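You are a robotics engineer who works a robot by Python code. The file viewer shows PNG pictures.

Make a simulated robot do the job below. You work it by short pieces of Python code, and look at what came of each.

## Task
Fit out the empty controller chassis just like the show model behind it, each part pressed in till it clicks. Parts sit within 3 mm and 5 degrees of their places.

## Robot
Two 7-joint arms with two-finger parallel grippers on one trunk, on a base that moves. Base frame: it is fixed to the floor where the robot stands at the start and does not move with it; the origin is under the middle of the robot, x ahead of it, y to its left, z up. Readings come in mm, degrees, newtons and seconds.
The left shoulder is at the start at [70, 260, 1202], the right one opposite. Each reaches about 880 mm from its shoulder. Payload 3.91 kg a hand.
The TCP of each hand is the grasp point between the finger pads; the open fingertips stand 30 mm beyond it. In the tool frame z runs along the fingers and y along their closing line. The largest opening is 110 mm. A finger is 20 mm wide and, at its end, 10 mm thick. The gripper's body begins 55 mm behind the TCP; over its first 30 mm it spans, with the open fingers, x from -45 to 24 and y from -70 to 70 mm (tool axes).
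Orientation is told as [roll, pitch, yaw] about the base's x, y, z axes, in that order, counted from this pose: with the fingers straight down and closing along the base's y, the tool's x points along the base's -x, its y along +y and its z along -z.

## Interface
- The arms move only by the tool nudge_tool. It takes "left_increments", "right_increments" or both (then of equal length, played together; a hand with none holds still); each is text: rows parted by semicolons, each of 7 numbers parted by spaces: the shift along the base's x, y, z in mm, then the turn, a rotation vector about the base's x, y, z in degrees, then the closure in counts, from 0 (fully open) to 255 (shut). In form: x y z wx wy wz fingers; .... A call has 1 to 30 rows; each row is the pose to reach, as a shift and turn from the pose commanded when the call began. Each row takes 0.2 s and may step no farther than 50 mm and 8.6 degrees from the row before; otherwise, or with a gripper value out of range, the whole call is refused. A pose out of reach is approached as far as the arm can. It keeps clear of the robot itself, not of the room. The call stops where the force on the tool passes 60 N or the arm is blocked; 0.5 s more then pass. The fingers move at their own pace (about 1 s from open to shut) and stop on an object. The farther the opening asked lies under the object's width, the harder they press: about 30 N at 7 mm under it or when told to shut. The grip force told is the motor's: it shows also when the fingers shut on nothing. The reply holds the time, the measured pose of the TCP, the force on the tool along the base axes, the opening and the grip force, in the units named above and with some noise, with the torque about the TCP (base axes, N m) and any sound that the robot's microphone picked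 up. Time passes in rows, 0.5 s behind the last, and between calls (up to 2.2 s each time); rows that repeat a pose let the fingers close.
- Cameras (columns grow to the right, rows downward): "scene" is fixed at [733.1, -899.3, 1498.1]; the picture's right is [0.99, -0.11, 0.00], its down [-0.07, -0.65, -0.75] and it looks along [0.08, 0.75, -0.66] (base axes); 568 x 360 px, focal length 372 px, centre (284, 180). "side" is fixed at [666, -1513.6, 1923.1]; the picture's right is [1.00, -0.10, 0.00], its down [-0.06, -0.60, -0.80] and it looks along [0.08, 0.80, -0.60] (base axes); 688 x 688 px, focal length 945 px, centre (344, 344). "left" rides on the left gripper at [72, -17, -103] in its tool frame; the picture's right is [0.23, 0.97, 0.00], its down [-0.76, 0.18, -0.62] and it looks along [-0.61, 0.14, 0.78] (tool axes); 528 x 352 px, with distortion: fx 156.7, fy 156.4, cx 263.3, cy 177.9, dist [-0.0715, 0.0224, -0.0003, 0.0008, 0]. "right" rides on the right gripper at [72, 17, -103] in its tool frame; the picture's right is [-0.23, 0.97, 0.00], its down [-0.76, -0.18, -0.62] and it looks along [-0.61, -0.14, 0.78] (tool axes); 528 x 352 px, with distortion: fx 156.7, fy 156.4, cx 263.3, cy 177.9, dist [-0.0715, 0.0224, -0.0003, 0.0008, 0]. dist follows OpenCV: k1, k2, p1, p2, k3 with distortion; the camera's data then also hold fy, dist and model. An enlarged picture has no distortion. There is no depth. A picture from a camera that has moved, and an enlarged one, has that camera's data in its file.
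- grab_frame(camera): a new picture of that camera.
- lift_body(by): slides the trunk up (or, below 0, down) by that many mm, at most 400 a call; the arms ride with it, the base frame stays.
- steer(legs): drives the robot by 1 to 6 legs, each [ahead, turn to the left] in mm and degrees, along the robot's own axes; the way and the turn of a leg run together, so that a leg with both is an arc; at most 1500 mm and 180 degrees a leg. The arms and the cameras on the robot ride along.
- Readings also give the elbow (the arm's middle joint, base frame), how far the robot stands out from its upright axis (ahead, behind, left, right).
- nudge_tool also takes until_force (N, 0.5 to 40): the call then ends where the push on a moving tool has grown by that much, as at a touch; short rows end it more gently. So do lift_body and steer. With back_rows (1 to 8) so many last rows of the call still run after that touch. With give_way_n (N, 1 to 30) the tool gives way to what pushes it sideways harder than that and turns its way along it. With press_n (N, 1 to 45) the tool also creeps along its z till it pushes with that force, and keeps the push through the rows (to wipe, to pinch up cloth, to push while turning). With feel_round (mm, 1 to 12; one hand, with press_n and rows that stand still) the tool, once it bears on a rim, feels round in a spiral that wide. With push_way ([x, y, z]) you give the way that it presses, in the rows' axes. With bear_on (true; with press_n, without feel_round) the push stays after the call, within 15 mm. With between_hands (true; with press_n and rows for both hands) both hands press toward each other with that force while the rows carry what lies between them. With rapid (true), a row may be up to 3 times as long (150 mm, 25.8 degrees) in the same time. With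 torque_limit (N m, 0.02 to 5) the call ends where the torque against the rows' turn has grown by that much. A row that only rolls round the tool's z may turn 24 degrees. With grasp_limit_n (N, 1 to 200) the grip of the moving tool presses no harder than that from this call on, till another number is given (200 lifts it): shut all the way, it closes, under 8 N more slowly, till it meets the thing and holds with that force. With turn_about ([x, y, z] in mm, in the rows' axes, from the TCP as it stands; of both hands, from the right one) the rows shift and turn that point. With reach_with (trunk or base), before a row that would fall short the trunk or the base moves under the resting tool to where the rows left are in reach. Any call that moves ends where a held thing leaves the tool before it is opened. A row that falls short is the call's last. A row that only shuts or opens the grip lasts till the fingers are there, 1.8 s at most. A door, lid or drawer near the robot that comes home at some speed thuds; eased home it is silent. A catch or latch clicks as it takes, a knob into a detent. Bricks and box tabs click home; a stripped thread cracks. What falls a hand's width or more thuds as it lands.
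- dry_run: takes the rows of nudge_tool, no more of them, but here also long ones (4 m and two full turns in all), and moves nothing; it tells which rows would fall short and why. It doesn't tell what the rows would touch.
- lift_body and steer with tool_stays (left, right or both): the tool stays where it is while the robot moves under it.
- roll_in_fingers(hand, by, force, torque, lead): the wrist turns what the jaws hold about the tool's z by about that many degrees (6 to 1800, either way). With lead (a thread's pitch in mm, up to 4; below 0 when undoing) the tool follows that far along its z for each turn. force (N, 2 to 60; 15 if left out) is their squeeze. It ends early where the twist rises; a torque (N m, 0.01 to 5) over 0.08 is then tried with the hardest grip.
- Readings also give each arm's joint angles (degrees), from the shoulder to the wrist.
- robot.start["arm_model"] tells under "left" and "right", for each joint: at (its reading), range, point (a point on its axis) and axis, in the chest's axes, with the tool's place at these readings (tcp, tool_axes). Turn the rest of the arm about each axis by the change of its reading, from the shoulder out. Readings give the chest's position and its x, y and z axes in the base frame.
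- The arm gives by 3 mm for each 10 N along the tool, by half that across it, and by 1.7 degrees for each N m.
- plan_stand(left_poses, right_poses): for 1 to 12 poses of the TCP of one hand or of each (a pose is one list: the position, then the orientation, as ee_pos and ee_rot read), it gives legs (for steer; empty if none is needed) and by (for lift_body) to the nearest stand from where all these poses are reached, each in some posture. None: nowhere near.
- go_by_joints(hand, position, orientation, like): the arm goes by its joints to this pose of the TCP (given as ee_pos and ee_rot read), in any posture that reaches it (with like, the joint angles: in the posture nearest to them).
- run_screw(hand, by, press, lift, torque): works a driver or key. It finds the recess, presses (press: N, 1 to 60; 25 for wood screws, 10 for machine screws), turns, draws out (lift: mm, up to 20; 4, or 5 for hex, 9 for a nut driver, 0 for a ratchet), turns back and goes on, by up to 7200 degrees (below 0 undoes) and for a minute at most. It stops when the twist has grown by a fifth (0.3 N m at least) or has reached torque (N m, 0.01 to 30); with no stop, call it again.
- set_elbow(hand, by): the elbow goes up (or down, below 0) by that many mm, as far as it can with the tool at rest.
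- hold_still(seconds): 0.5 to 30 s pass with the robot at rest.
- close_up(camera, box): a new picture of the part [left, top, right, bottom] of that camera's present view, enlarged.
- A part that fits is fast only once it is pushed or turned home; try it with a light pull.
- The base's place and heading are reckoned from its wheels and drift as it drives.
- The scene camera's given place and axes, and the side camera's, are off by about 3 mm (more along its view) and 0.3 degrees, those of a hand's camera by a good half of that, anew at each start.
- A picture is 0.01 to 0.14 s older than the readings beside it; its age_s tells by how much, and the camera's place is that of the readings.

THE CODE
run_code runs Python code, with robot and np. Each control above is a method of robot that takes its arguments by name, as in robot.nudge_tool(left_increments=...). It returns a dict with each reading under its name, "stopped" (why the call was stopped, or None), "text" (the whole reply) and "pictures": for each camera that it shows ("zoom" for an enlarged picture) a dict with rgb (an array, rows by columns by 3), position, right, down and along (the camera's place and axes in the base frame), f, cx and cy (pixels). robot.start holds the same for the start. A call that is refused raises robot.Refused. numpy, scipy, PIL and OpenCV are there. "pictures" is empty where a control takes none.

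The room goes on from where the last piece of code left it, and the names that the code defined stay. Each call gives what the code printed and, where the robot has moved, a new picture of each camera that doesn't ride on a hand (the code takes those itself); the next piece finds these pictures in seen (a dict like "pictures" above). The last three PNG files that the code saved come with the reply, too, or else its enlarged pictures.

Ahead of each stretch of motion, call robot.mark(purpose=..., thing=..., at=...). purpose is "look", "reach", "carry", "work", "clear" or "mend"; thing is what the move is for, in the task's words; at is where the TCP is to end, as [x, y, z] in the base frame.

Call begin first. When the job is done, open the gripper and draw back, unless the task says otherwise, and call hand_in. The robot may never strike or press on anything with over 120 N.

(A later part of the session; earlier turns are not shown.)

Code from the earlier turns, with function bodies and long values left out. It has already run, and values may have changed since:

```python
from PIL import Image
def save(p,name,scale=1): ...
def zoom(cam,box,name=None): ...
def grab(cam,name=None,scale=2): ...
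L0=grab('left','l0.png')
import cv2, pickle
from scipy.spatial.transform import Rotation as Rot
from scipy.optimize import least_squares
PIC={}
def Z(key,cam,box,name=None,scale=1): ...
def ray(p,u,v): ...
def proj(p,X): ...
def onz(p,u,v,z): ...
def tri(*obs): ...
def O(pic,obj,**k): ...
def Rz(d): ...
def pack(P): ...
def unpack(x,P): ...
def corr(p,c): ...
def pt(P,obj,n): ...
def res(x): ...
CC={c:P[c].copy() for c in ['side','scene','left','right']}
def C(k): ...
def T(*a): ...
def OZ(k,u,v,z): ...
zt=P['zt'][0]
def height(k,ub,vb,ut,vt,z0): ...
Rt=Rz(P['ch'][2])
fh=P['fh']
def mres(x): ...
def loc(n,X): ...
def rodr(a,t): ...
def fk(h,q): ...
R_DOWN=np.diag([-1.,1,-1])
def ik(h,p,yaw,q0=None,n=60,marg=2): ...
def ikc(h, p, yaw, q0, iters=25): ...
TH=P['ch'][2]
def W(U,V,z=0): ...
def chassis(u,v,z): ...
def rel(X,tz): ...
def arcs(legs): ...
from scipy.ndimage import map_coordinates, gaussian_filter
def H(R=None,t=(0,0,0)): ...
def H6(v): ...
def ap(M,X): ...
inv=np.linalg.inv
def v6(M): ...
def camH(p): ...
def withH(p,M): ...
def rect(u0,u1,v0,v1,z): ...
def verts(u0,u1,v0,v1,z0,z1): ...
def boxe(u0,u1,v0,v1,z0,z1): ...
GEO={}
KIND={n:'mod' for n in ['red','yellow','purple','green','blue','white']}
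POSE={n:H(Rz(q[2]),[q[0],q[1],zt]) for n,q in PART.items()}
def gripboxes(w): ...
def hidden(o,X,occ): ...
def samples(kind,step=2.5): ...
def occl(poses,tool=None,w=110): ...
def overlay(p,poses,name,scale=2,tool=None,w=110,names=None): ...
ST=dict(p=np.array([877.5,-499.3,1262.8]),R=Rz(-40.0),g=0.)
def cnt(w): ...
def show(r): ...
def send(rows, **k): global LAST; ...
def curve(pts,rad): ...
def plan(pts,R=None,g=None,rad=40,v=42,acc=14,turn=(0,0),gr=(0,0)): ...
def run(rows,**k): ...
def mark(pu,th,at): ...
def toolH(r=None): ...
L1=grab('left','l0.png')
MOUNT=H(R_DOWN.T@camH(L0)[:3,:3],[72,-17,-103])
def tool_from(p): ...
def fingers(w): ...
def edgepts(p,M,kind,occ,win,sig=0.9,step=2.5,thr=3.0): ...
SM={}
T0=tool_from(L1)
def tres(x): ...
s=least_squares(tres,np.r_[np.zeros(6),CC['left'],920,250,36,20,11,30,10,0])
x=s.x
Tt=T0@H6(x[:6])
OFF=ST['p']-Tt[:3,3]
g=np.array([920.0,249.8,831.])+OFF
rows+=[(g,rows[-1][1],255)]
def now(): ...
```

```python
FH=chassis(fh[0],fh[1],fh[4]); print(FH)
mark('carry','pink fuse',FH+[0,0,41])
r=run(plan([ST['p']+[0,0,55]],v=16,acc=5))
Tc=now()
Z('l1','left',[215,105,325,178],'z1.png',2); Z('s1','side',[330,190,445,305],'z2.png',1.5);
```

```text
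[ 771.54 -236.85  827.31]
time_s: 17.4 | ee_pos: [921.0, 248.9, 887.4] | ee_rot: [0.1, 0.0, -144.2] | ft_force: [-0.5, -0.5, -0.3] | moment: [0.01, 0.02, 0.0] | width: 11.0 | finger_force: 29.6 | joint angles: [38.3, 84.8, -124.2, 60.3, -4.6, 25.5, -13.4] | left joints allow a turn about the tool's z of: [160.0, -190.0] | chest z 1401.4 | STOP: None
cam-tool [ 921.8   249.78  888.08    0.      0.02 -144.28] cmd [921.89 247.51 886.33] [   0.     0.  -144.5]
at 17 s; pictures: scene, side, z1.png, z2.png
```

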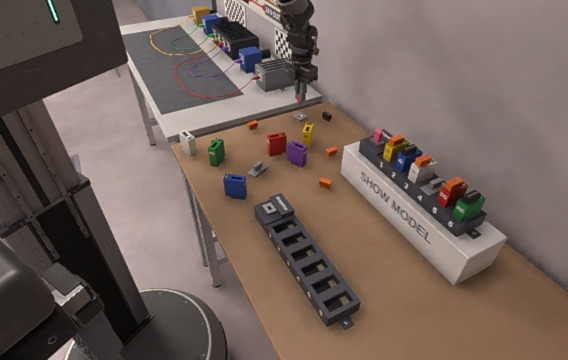

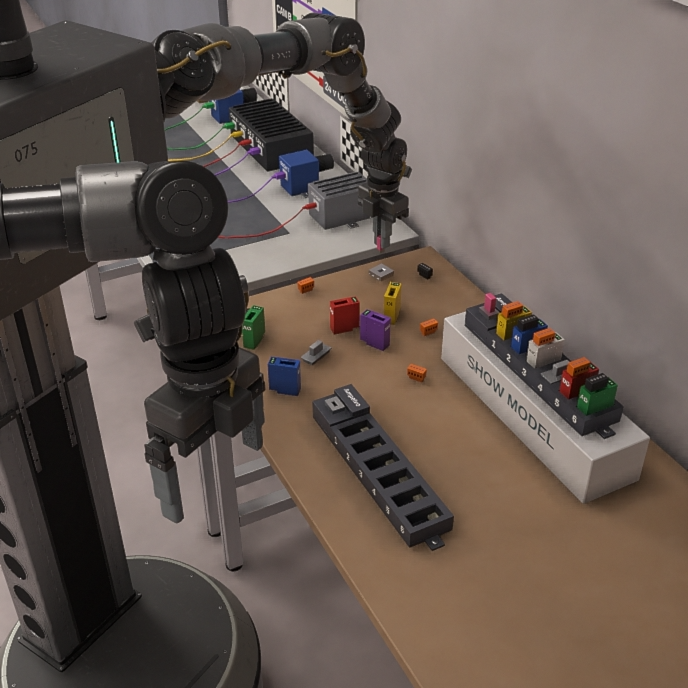

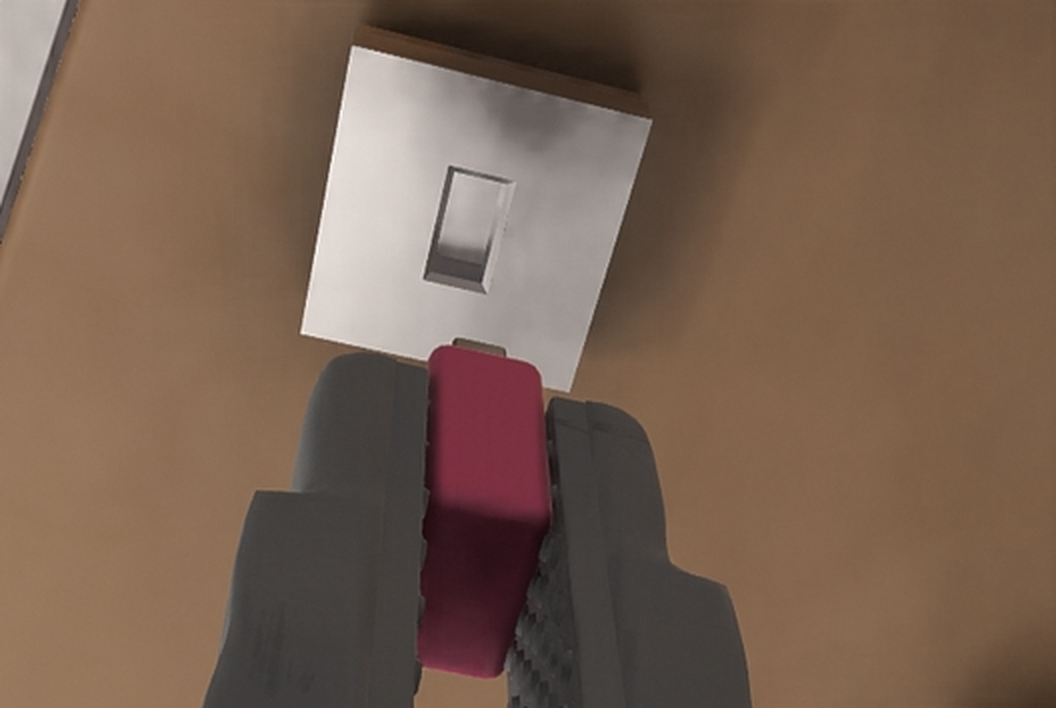

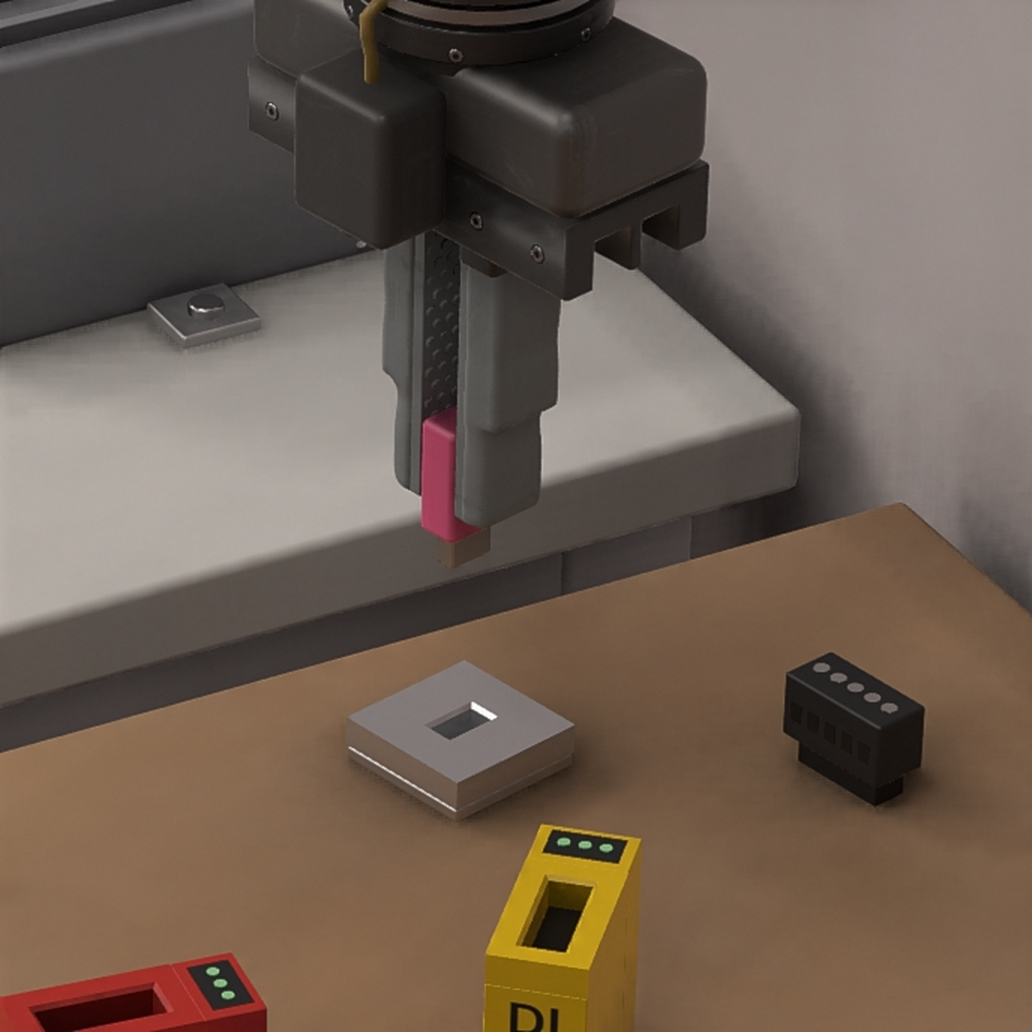

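```python
h=FH+[0,0,56]+OFF
r=run(plan([[905,195,925],[h[0]+8,h[1]+25,925],h],R=TH-90,rad=50,turn=(0,30)))
Tc=now()
def box_at(cam,X,w):
    p=robot.start['pictures'][cam] if cam!='left' else grab('left')
    u,v=proj(p,X)[0]; Hh,Ww=p['rgb'].shape[:2]; h=w*Hh/Ww
    u=np.clip(u,w/2,Ww-w/2); v=np.clip(v,h/2,Hh-h/2)
    return [int(round(u-w/2)),int(round(v-h/2)),int(round(u+w/2)),int(round(v+h/2))]
Z('l1','left',[215,95,325,168],'z1.png',2); Z('s1','side',box_at('side',FH+[0,0,15],60),'z2.png',1.5); Z('c1','scene',box_at('scene',FH+[0,0,15],70),'z3.png',2);
```

```text
time_s: 21.2 | ee_pos: [772.7, -239.9, 884.4] | ee_rot: [0.0, 0.0, -68.2] | ft_force: [0.3, 0.7, 0.1] | moment: [0.02, 0.02, 0.0] | width: 11.0 | finger_force: 30.2 | joint angles: [54.4, 52.6, -101.4, 115.9, -60.6, -35.9, 117.8] | left joints allow a turn about the tool's z of: [290.0, -50.0] | chest z 1401.7 | STOP: None
cam-tool [ 770.94 -237.81  884.59   -0.06    0.07  -68.14] cmd [ 773.43 -239.14  883.64] [  0.     0.   -68.29]
at 21 s; pictures: scene, side, z1.png, z2.png, z3.png
```

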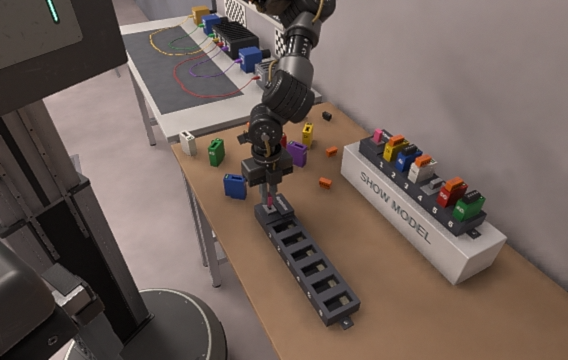

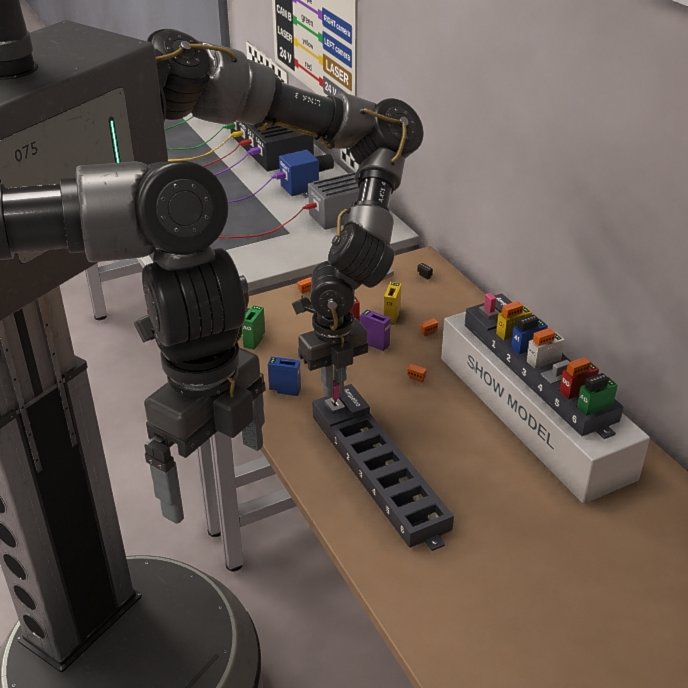

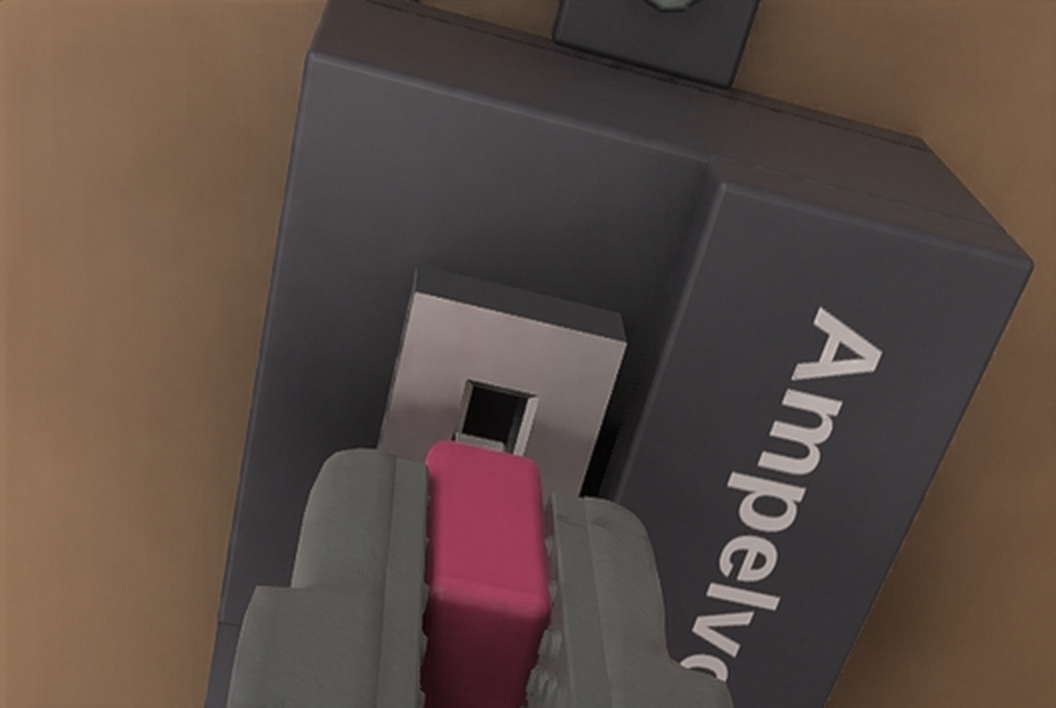

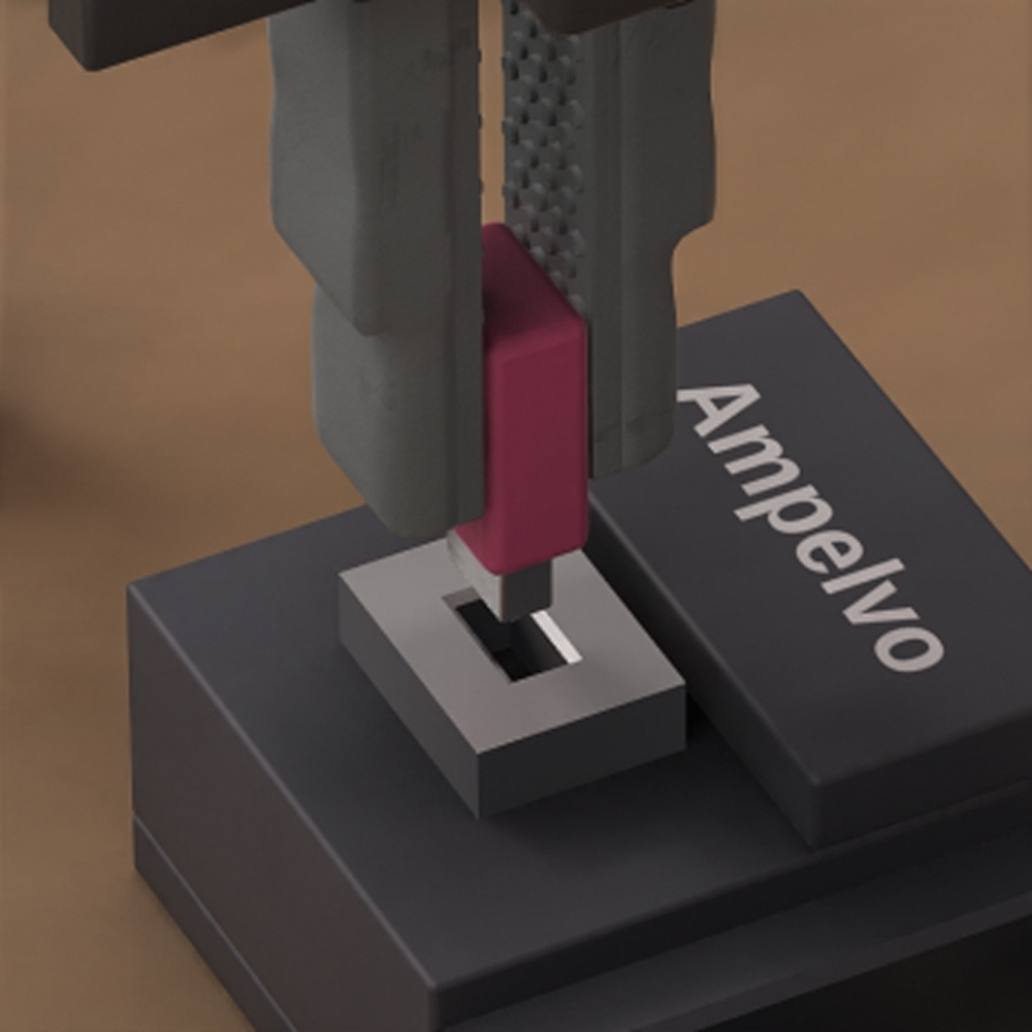

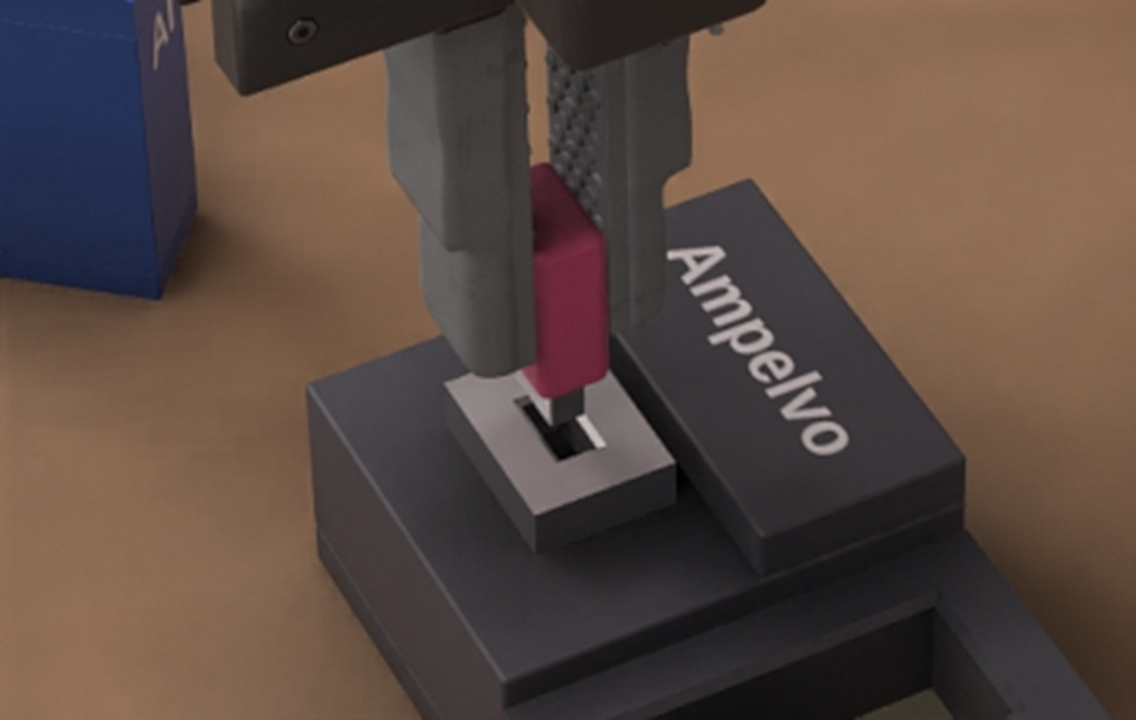

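```python
def tool_guess():
    Tc=tool_from(grab('left')); Tr=toolH()
    return H(Rot.from_matrix([Tc[:3,:3],Tr[:3,:3]]).mean().as_matrix(),(Tc[:3,3]+Tr[:3,3])/2+BIAS)
BIAS=np.array([-1.3,1.0,-0.8])
def fit(keys,T0,poses,free,w,held=None,wins=(3.5,2.5,1.5,1.0,.7,.7),use=None,sT=(2,2,2,.2,.2,.25),verbose=True):
    # free: name -> sigma(6) in the part's own axes; held: the name whose prior rides with the tool
    fn=list(free); x=np.zeros(6+6*len(fn)); sg=np.concatenate([sT]+[free[n] for n in fn]).astype(float)
    def state(x):
        Tt=T0@H6(x[:6]); ps=dict(poses)
        for i,n in enumerate(fn): ps[n]=(Tt@inv(T0) if n==held else np.eye(4))@poses[n]@H6(x[6+6*i:12+6*i])
        return Tt,ps,{k:(withH(PIC[k],Tt@MOUNT@H6(CC['left'])) if PIC[k]['cam']=='left' else FIX[k]) for k in keys}
    FIX={k:C(k) for k in keys}
    for win in wins:
        Tt,ps,cs=state(x); occ=occl(ps,Tt,w); E=[]
        for k in keys:
            oc=occ if PIC[k]['cam']!='left' else occ[:-1]+[(Tt,occ[-1][1][:-1])]
            for n in (use or ps):
                e=edgepts(cs[k],ps[n],KIND[n],oc,win)
                if e is not None and len(e[0])>3: E.append((k,n)+e)
        def f(x):
            Tt,ps,cs=state(x)
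            return np.concatenate([((proj(cs[k],ap(ps[n],Xl))-uv)*nn).sum(1)/pm/.25 for k,n,Xl,uv,nn,pm in E])
        for _ in range(3):
            r0=f(x); wt=1/np.sqrt(1+(r0*.25/(win*.35))**2)*.5
            J=np.stack([(f(x+1e-3*d)-r0)/1e-3 for d in np.eye(len(x))],1)*wt[:,None]
            A=J.T@J+np.diag(1/sg**2); x=x-np.linalg.solve(A,J.T@(r0*wt)+x/sg**2)
    Tt,ps,cs=state(x); r0=f(x)*.25; i=0; info=[]
    for k,n,Xl,*_ in E: info.append('%s/%s:%d %.2f'%(k,n,len(Xl),np.median(np.abs(r0[i:i+len(Xl)])))); i+=len(Xl)
    if verbose: print(' '.join(info)); print('x',x,'sd',np.sqrt(np.diag(inv(A))))
    return Tt,ps,cs
def mosaic(cs,ps,Tt,w,name,h=560):
    ims=[overlay(c,ps,None,2 if c['cam']!='side' else 1.5,Tt,w) for c in cs.values()]
    ims=[cv2.resize(i,(int(i.shape[1]*h/i.shape[0]),h),interpolation=cv2.INTER_AREA) for i in ims]
    Image.fromarray(np.hstack(ims)).save(name)
GEO['ch']['e']+=rect(fh[0]-4.05,fh[0]+4.05,fh[1]-8.05,fh[1]+8.05,fh[4])
print([ap(inv(POSE['ch']),OZ('s1',*q,FH[2]))-[fh[0],fh[1],fh[4]] for q in [(339,575),(477,754),(685,686),(441,596),(512,685),(582,661)]])
Z('l2','left',[160,0,400,160])
ps={k:v for k,v in POSE.items() if k!='fuse'}
Tt,ps,cs=fit(['l1','l2'],tool_guess(),ps,{},11)
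print('tool',v6(Tt@H(R_DOWN)),'cmd-true',ST['p']-Tt[:3,3]); mosaic(cs,ps,Tt,11,'z1.png')
FHM=POSE['ch']@H(None,[fh[0],fh[1],fh[4]])
def f(x):
    a,b=x[3:5]; M=FHM@H(None,x[:3])
    L=[(cs['l1'],2,(-a,b,0),(455,432)),(cs['l1'],2,(a,b,0),(505,443)),(C('s1'),1.5,(-a,-b,0),(504,623)),(C('s1'),1.5,(a,-b,0),(552,607)),(C('s1'),1.5,(-a,b,0),(447,553)),(C('c1'),2,(-a,-b,0),(551,426)),(C('c1'),2,(a,-b,0),(584,414))]
    return np.concatenate([proj(p,ap(M,X))[0]-(np.array(uv)+.5)/s_ for p,s_,X,uv in L])
s=least_squares(f,[0,0,6,2.7,6.5]); print(s.x,s.fun)
print('hole in l1',[ap(inv(FHM),onz(cs['l1'],(u+.5)/2,(v+.5)/2,FH[2])) for u,v in [(467,379),(539,395),(414,291),(627,342)]])
```

```text
[array([-12.16,  15.96,   0.  ]), array([-12.18, -15.98,   0.  ]), array([ 11.67, -16.32,   0.  ]), array([-4.26,  8.06,  0.  ]), array([-4.1 , -7.96,  0.  ]), array([ 4.04, -7.91,  0.  ])]
l1/ch:33 0.09 l2/blue:31 0.03 l2/ch:32 0.22
x [-0.3  -0.76 -0.28  0.02  0.11  0.11] sd [0.35 0.23 0.67 0.18 0.19 0.1 ]
tool [ 769.92 -238.41  883.98   -0.05    0.15  -68.28] cmd-true [ 3.5  -0.72 -0.34]
[-2.11 -1.36  8.48  2.81  6.33] [-0.04 -0.1  -0.09  0.01 -0.68  0.18 -0.17 -0.07  0.47 -0.31  0.5   0.23  0.46  0.11]
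hole in l1 [array([-4.25,  7.74,  0.  ]), array([4.14, 7.81, 0.  ]), array([-12.15,  16.05,   0.  ]), array([12.02, 16.01,  0.  ])]
at 21 s; pictures: z1.png
```

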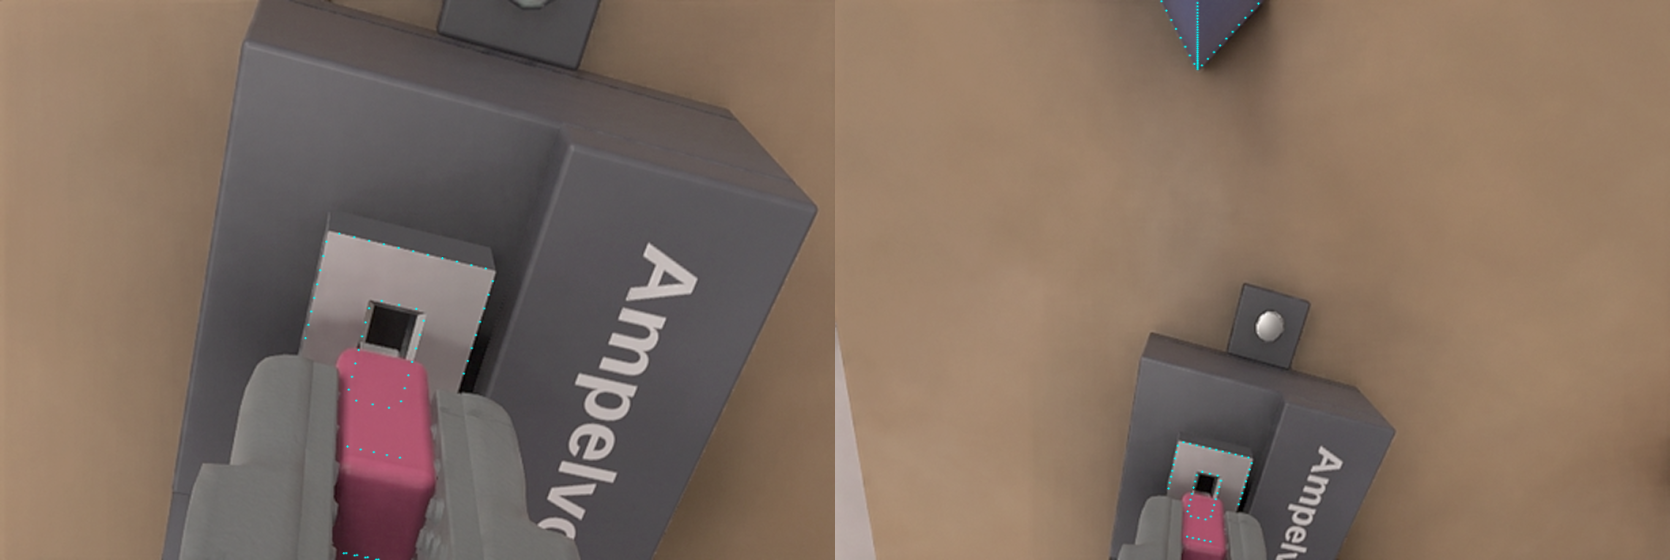

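```python
tongue_in_tool=inv(Tt)@FHM@H(None,s.x[:3]); print(v6(tongue_in_tool))
r=run(plan([ST['p']+Rt@[2.0,1.3,-6.5]],v=4,acc=4))
Z('l1','left',[215,95,325,168],'z1.png',2); Z('s1','side',box_at('side',FH+[0,0,15],60),'z2.png',1.5); Z('l2','left',[160,0,400,160])
Tt2,ps,cs=fit(['l1','l2'],tool_guess(),ps,{},11)
print('tool',v6(Tt2@H(R_DOWN)),'cmd-true',ST['p']-Tt2[:3,3]); print('tongue',v6(inv(FHM)@Tt2@tongue_in_tool))
```

```text
[ -0.63   0.01  48.19 179.85   0.05  90.01]
time_s: 22.1 | ee_pos: [773.5, -236.6, 878.4] | ee_rot: [-0.1, 0.1, -68.2] | ft_force: [0.1, 0.0, 0.1] | moment: [-0.02, -0.06, 0.0] | width: 11.0 | finger_force: 30.2 | joint angles: [53.6, 52.8, -101.3, 114.6, -59.2, -35.7, 115.8] | left joints allow a turn about the tool's z of: [290.0, -60.0] | chest z 1401.7 | STOP: None
l1/ch:29 0.14 l2/blue:31 0.05 l2/ch:29 0.23
x [-1.55 -0.58 -0.3   0.04  0.13  0.12] sd [0.31 0.21 0.53 0.18 0.18 0.1 ]
tool [ 772.57 -236.14  877.96   -0.1     0.21  -68.26] cmd-true [ 2.23 -1.05 -0.82]
tongue [ 1.15 -0.18  2.46  0.06  0.05  0.01]
at 22 s; pictures: scene, side, z1.png, z2.png
```

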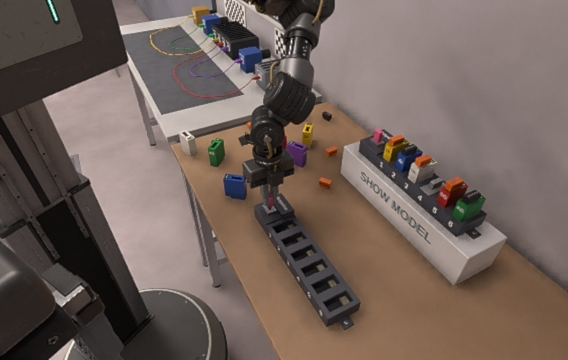

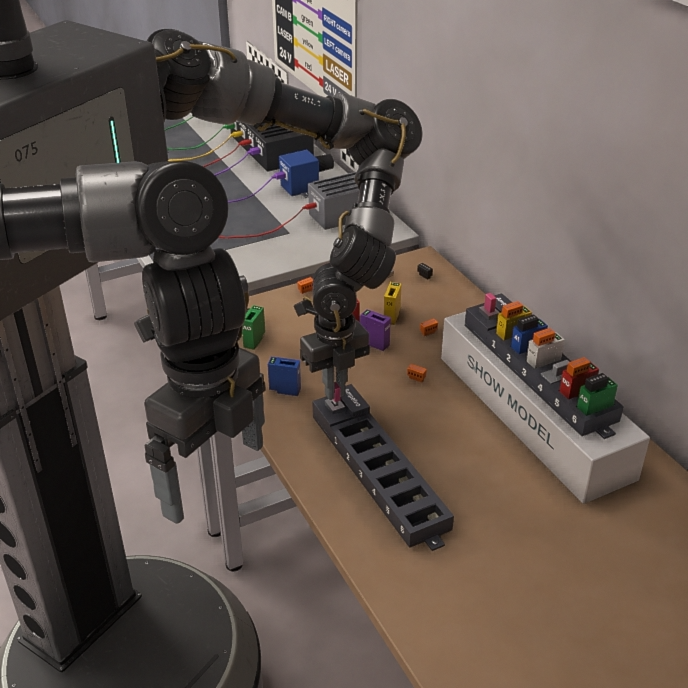

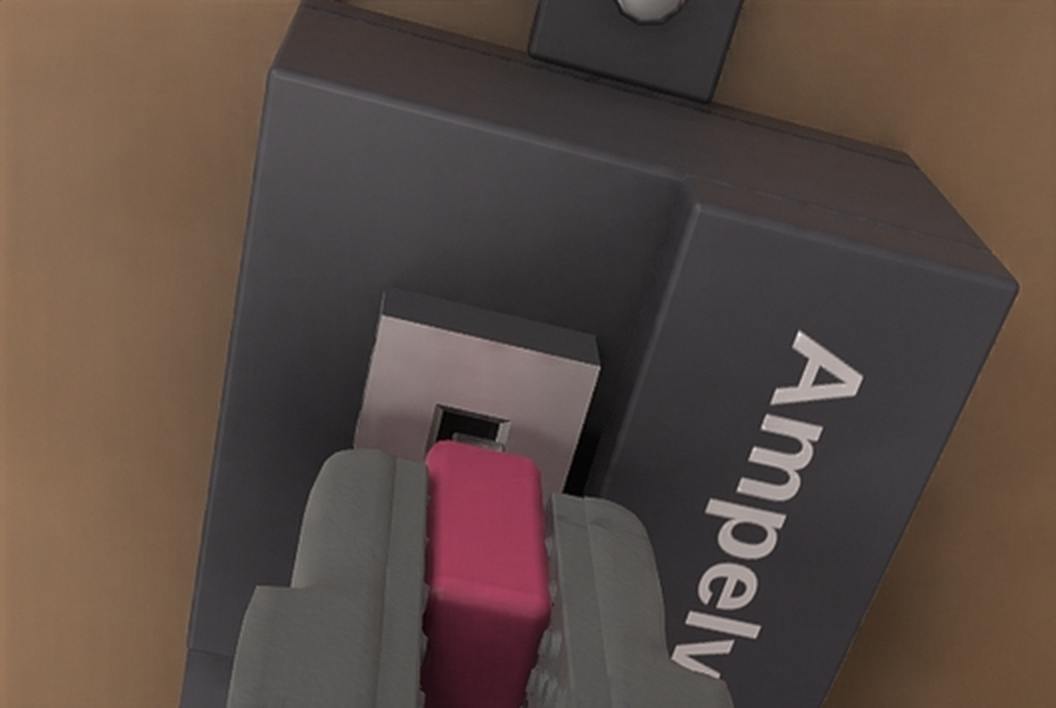

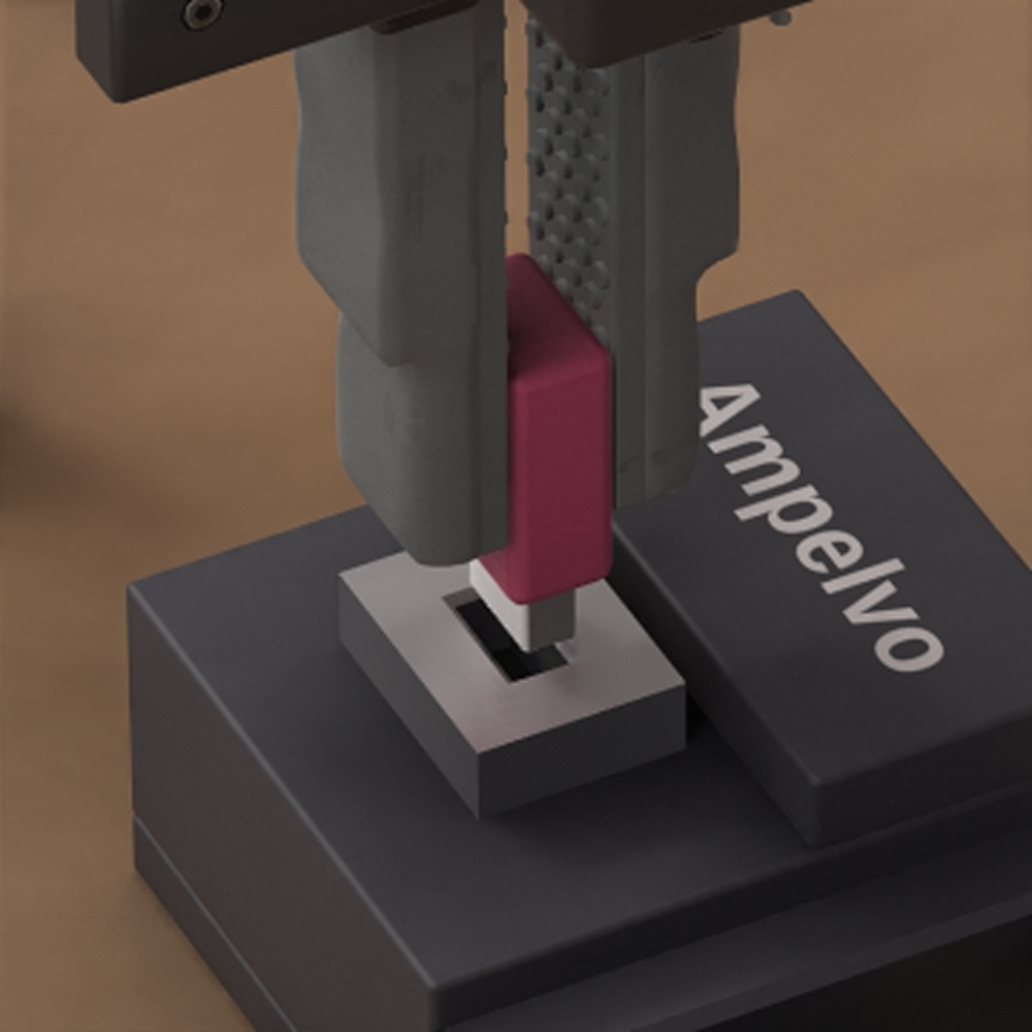

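```python
mark('work','pink fuse',ST['p']+[0,0,-11])
p0_=ST['p'].copy(); d=Rt@[-0.9,0.15,0]
rows=[(p0_+d+[0,0,-z],ST['R'],255) for z in [1,2.5,4.5,6.5,8.5,10.5,12]]
r=run(rows,until_force=8)
def look_fuse():
    Z('l1','left',[215,95,325,168],'z1.png',2); Z('s1','side',box_at('side',FH+[0,0,15],60),'z2.png',1.5); Z('l2','left',[160,0,400,160])
    Tt2,_,cs=fit(['l1','l2'],tool_guess(),ps,{},11)
    print('tool',v6(Tt2@H(R_DOWN)),'cmd-true',ST['p']-Tt2[:3,3]); print('tongue',v6(inv(FHM)@Tt2@tongue_in_tool)); return Tt2
Tt2=look_fuse()
```

```text
time_s: 24.1 | ee_pos: [774.1, -235.8, 870.5] | ee_rot: [-0.1, 0.1, -68.2] | ft_force: [0.8, 0.5, -4.4] | moment: [-0.03, 0.02, -0.02] | width: 11.0 | finger_force: 29.8 | joint angles: [52.6, 52.4, -101.2, 113.3, -58.0, -35.9, 114.5] | left joints allow a turn about the tool's z of: [290.0, -60.0] | stopped in row 7 (left hand): the force on the tool changed by as much as was asked; the commanded pose now lies on the row's line, as far along as the tool got | chest z 1401.6 | STOP: stopped in row 7 (left hand): the force on the tool changed by as much as was asked; the commanded pose now lies on the row's line, as far along as the tool got
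l1/ch:21 0.15 l2/blue:27 0.04 l2/ch:21 0.15
x [-0.97 -0.91 -0.94  0.03  0.09  0.07] sd [0.33 0.21 0.61 0.19 0.19 0.12]
tool [ 771.42 -236.    870.49   -0.16    0.2   -68.26] cmd-true [ 2.5  -1.38 -5.35]
tongue [ 0.07  0.37 -5.01  0.05  0.11  0.02]
at 24 s; pictures: scene, side, z1.png, z2.png
```

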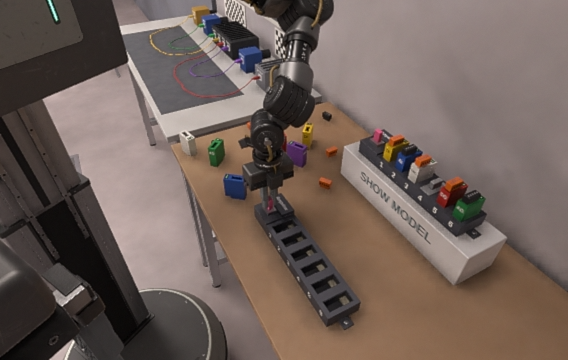

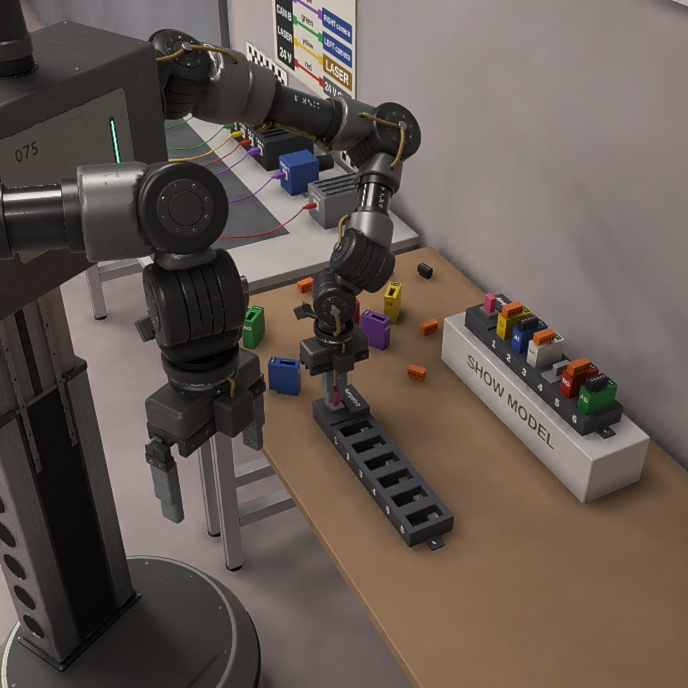

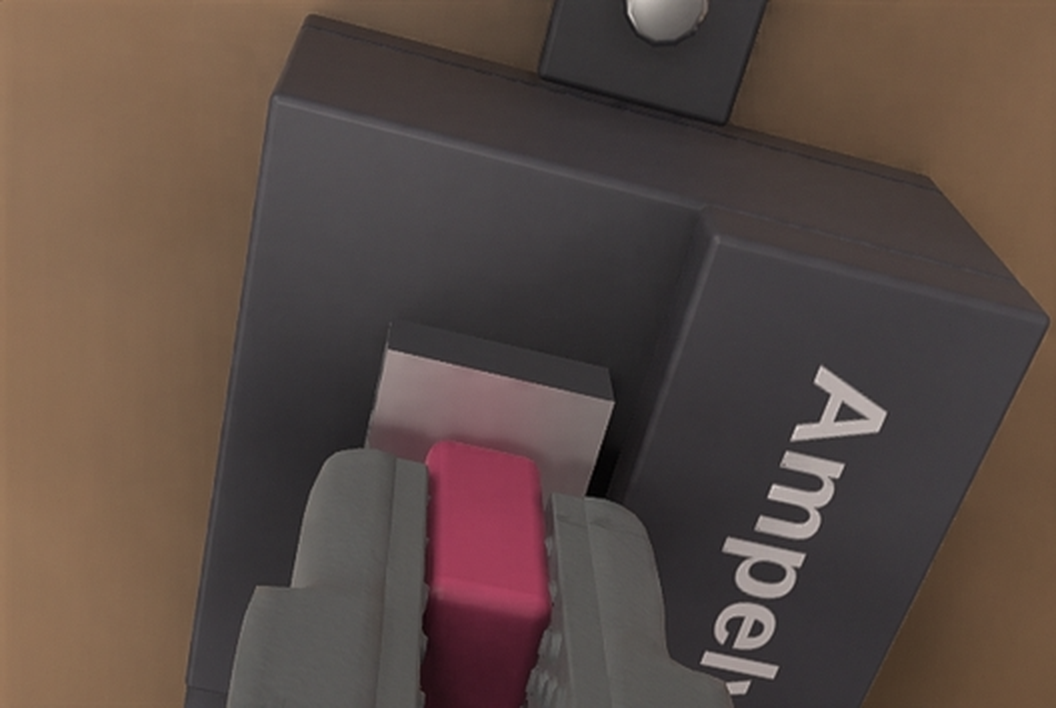

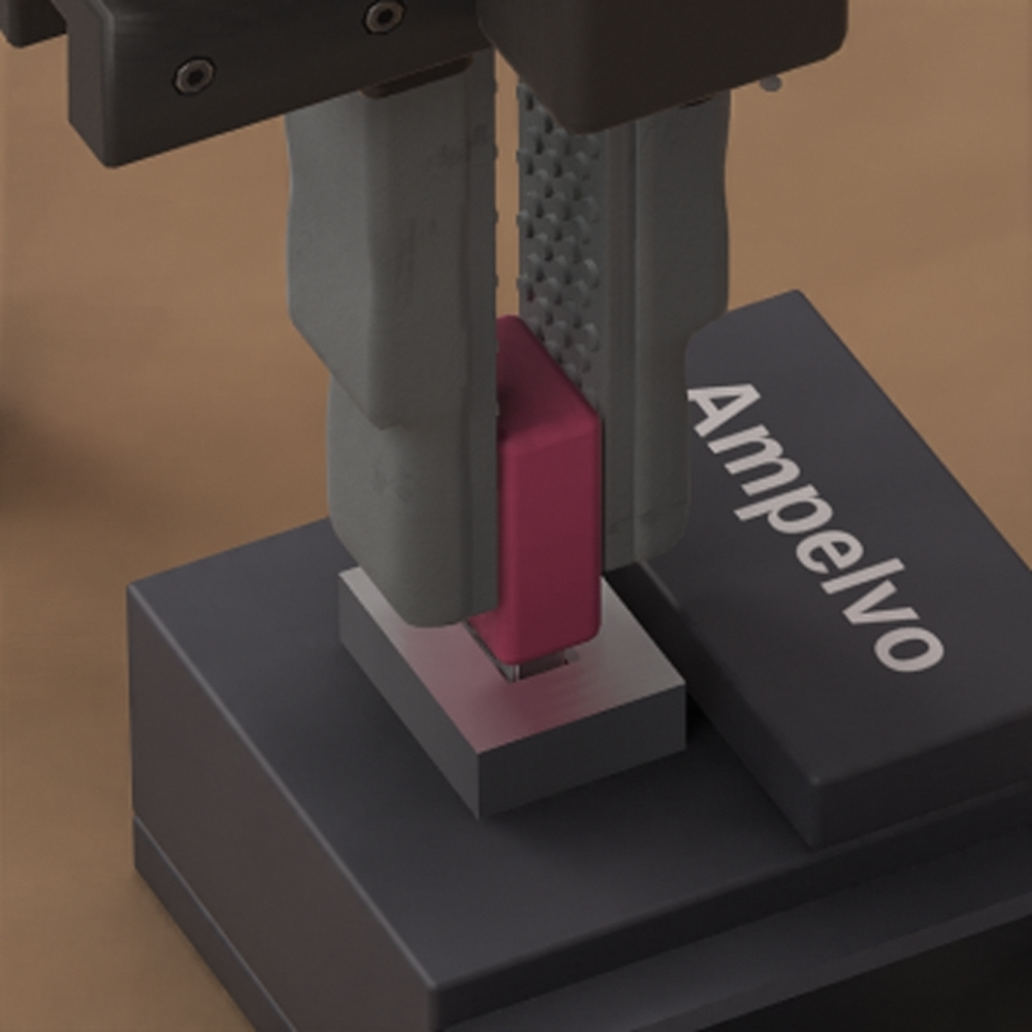

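```python
ST['p'][2]=870.8
r=run([(ST['p'].copy(),ST['R'],255)]*6,press_n=22)
Tt2=look_fuse()
```

```text
time_s: 25.5 | ee_pos: [772.3, -237.4, 866.6] | ee_rot: [0.3, -0.1, -68.1] | ft_force: [0.2, 2.3, 24.3] | mean force: [-0.23, 2.3, 15.76] | moment: [0.11, -0.03, 0.01] | width: 11.0 | finger_force: 30.1 | joint angles: [52.0, 52.2, -101.0, 112.5, -57.4, -36.1, 113.6] | left joints allow a turn about the tool's z of: [290.0, -60.0] | heard: snap | chest z 1401.9 | STOP: None
l1/ch:15 0.01 l2/blue:25 0.06 l2/ch:17 0.07
x [-0.16 -0.41 -1.34  0.01  0.07  0.11] sd [0.33 0.22 0.65 0.19 0.19 0.13]
tool [ 771.11 -235.92  867.51    0.2     0.05  -68.18] cmd-true [ 2.81 -1.46  3.29]
tongue [ 0.12  0.44 -7.98 -0.1  -0.25  0.09]
at 26 s; pictures: scene, side, z1.png, z2.png
```

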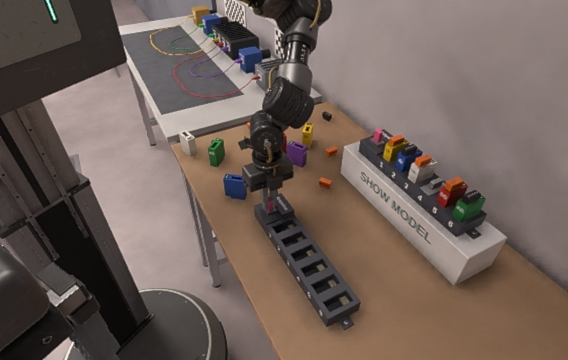

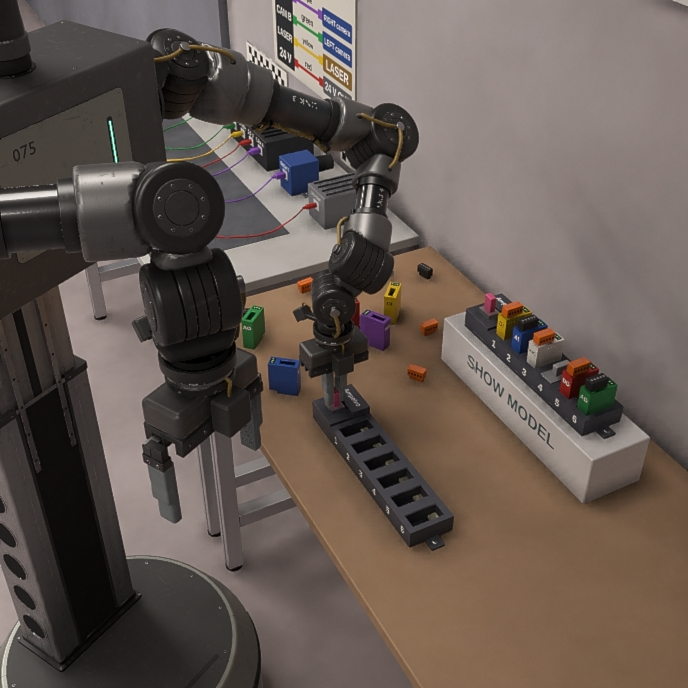

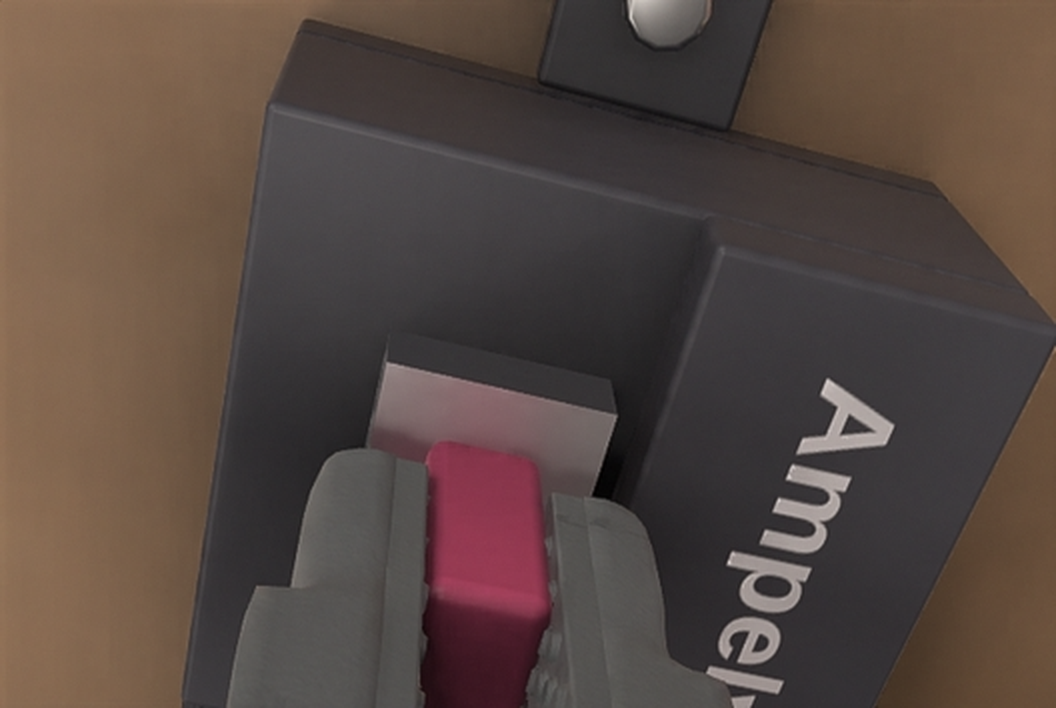

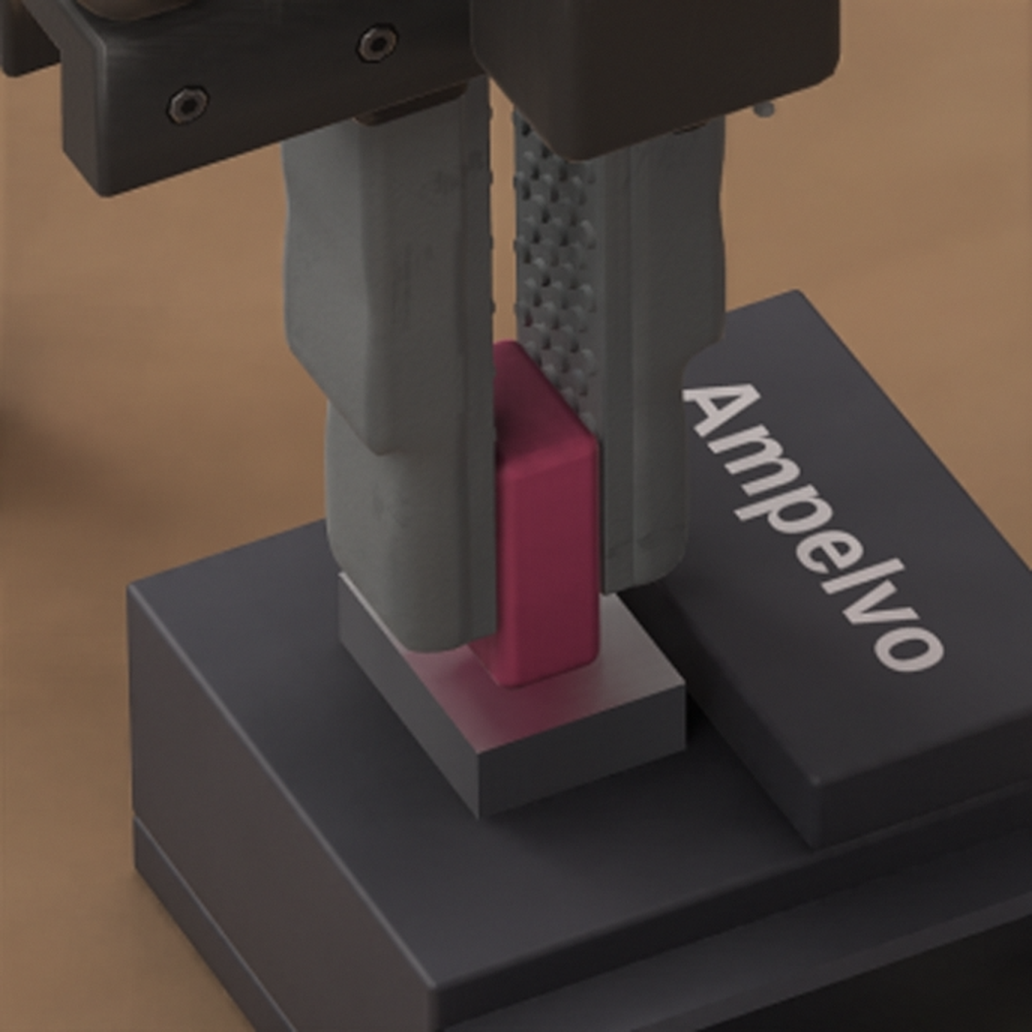

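```python
ST['p'][2]=866.8
r=run([(ST['p']+[0,0,1.3],ST['R'],255)])
Tt2=look_fuse()
```

```text
time_s: 25.9 | ee_pos: [772.4, -237.5, 866.6] | ee_rot: [0.1, 0.1, -68.1] | ft_force: [-2.7, 2.7, 17.4] | moment: [0.05, 0.03, 0.03] | width: 11.0 | finger_force: 29.5 | joint angles: [52.0, 52.3, -101.0, 112.4, -57.4, -35.9, 113.5] | left joints allow a turn about the tool's z of: [290.0, -60.0] | chest z 1401.8 | STOP: None
l1/ch:15 0.03 l2/blue:25 0.06 l2/ch:15 0.07
x [-0.11 -0.09 -1.67  0.02  0.07  0.1 ] sd [0.33 0.23 0.65 0.19 0.19 0.13]
tool [ 771.22 -236.04  867.34    0.1     0.16  -68.22] cmd-true [ 2.69 -1.35  0.76]
tongue [ 0.09  0.38 -8.16  0.01 -0.15  0.05]
at 26 s; pictures: scene, side, z1.png, z2.png
```

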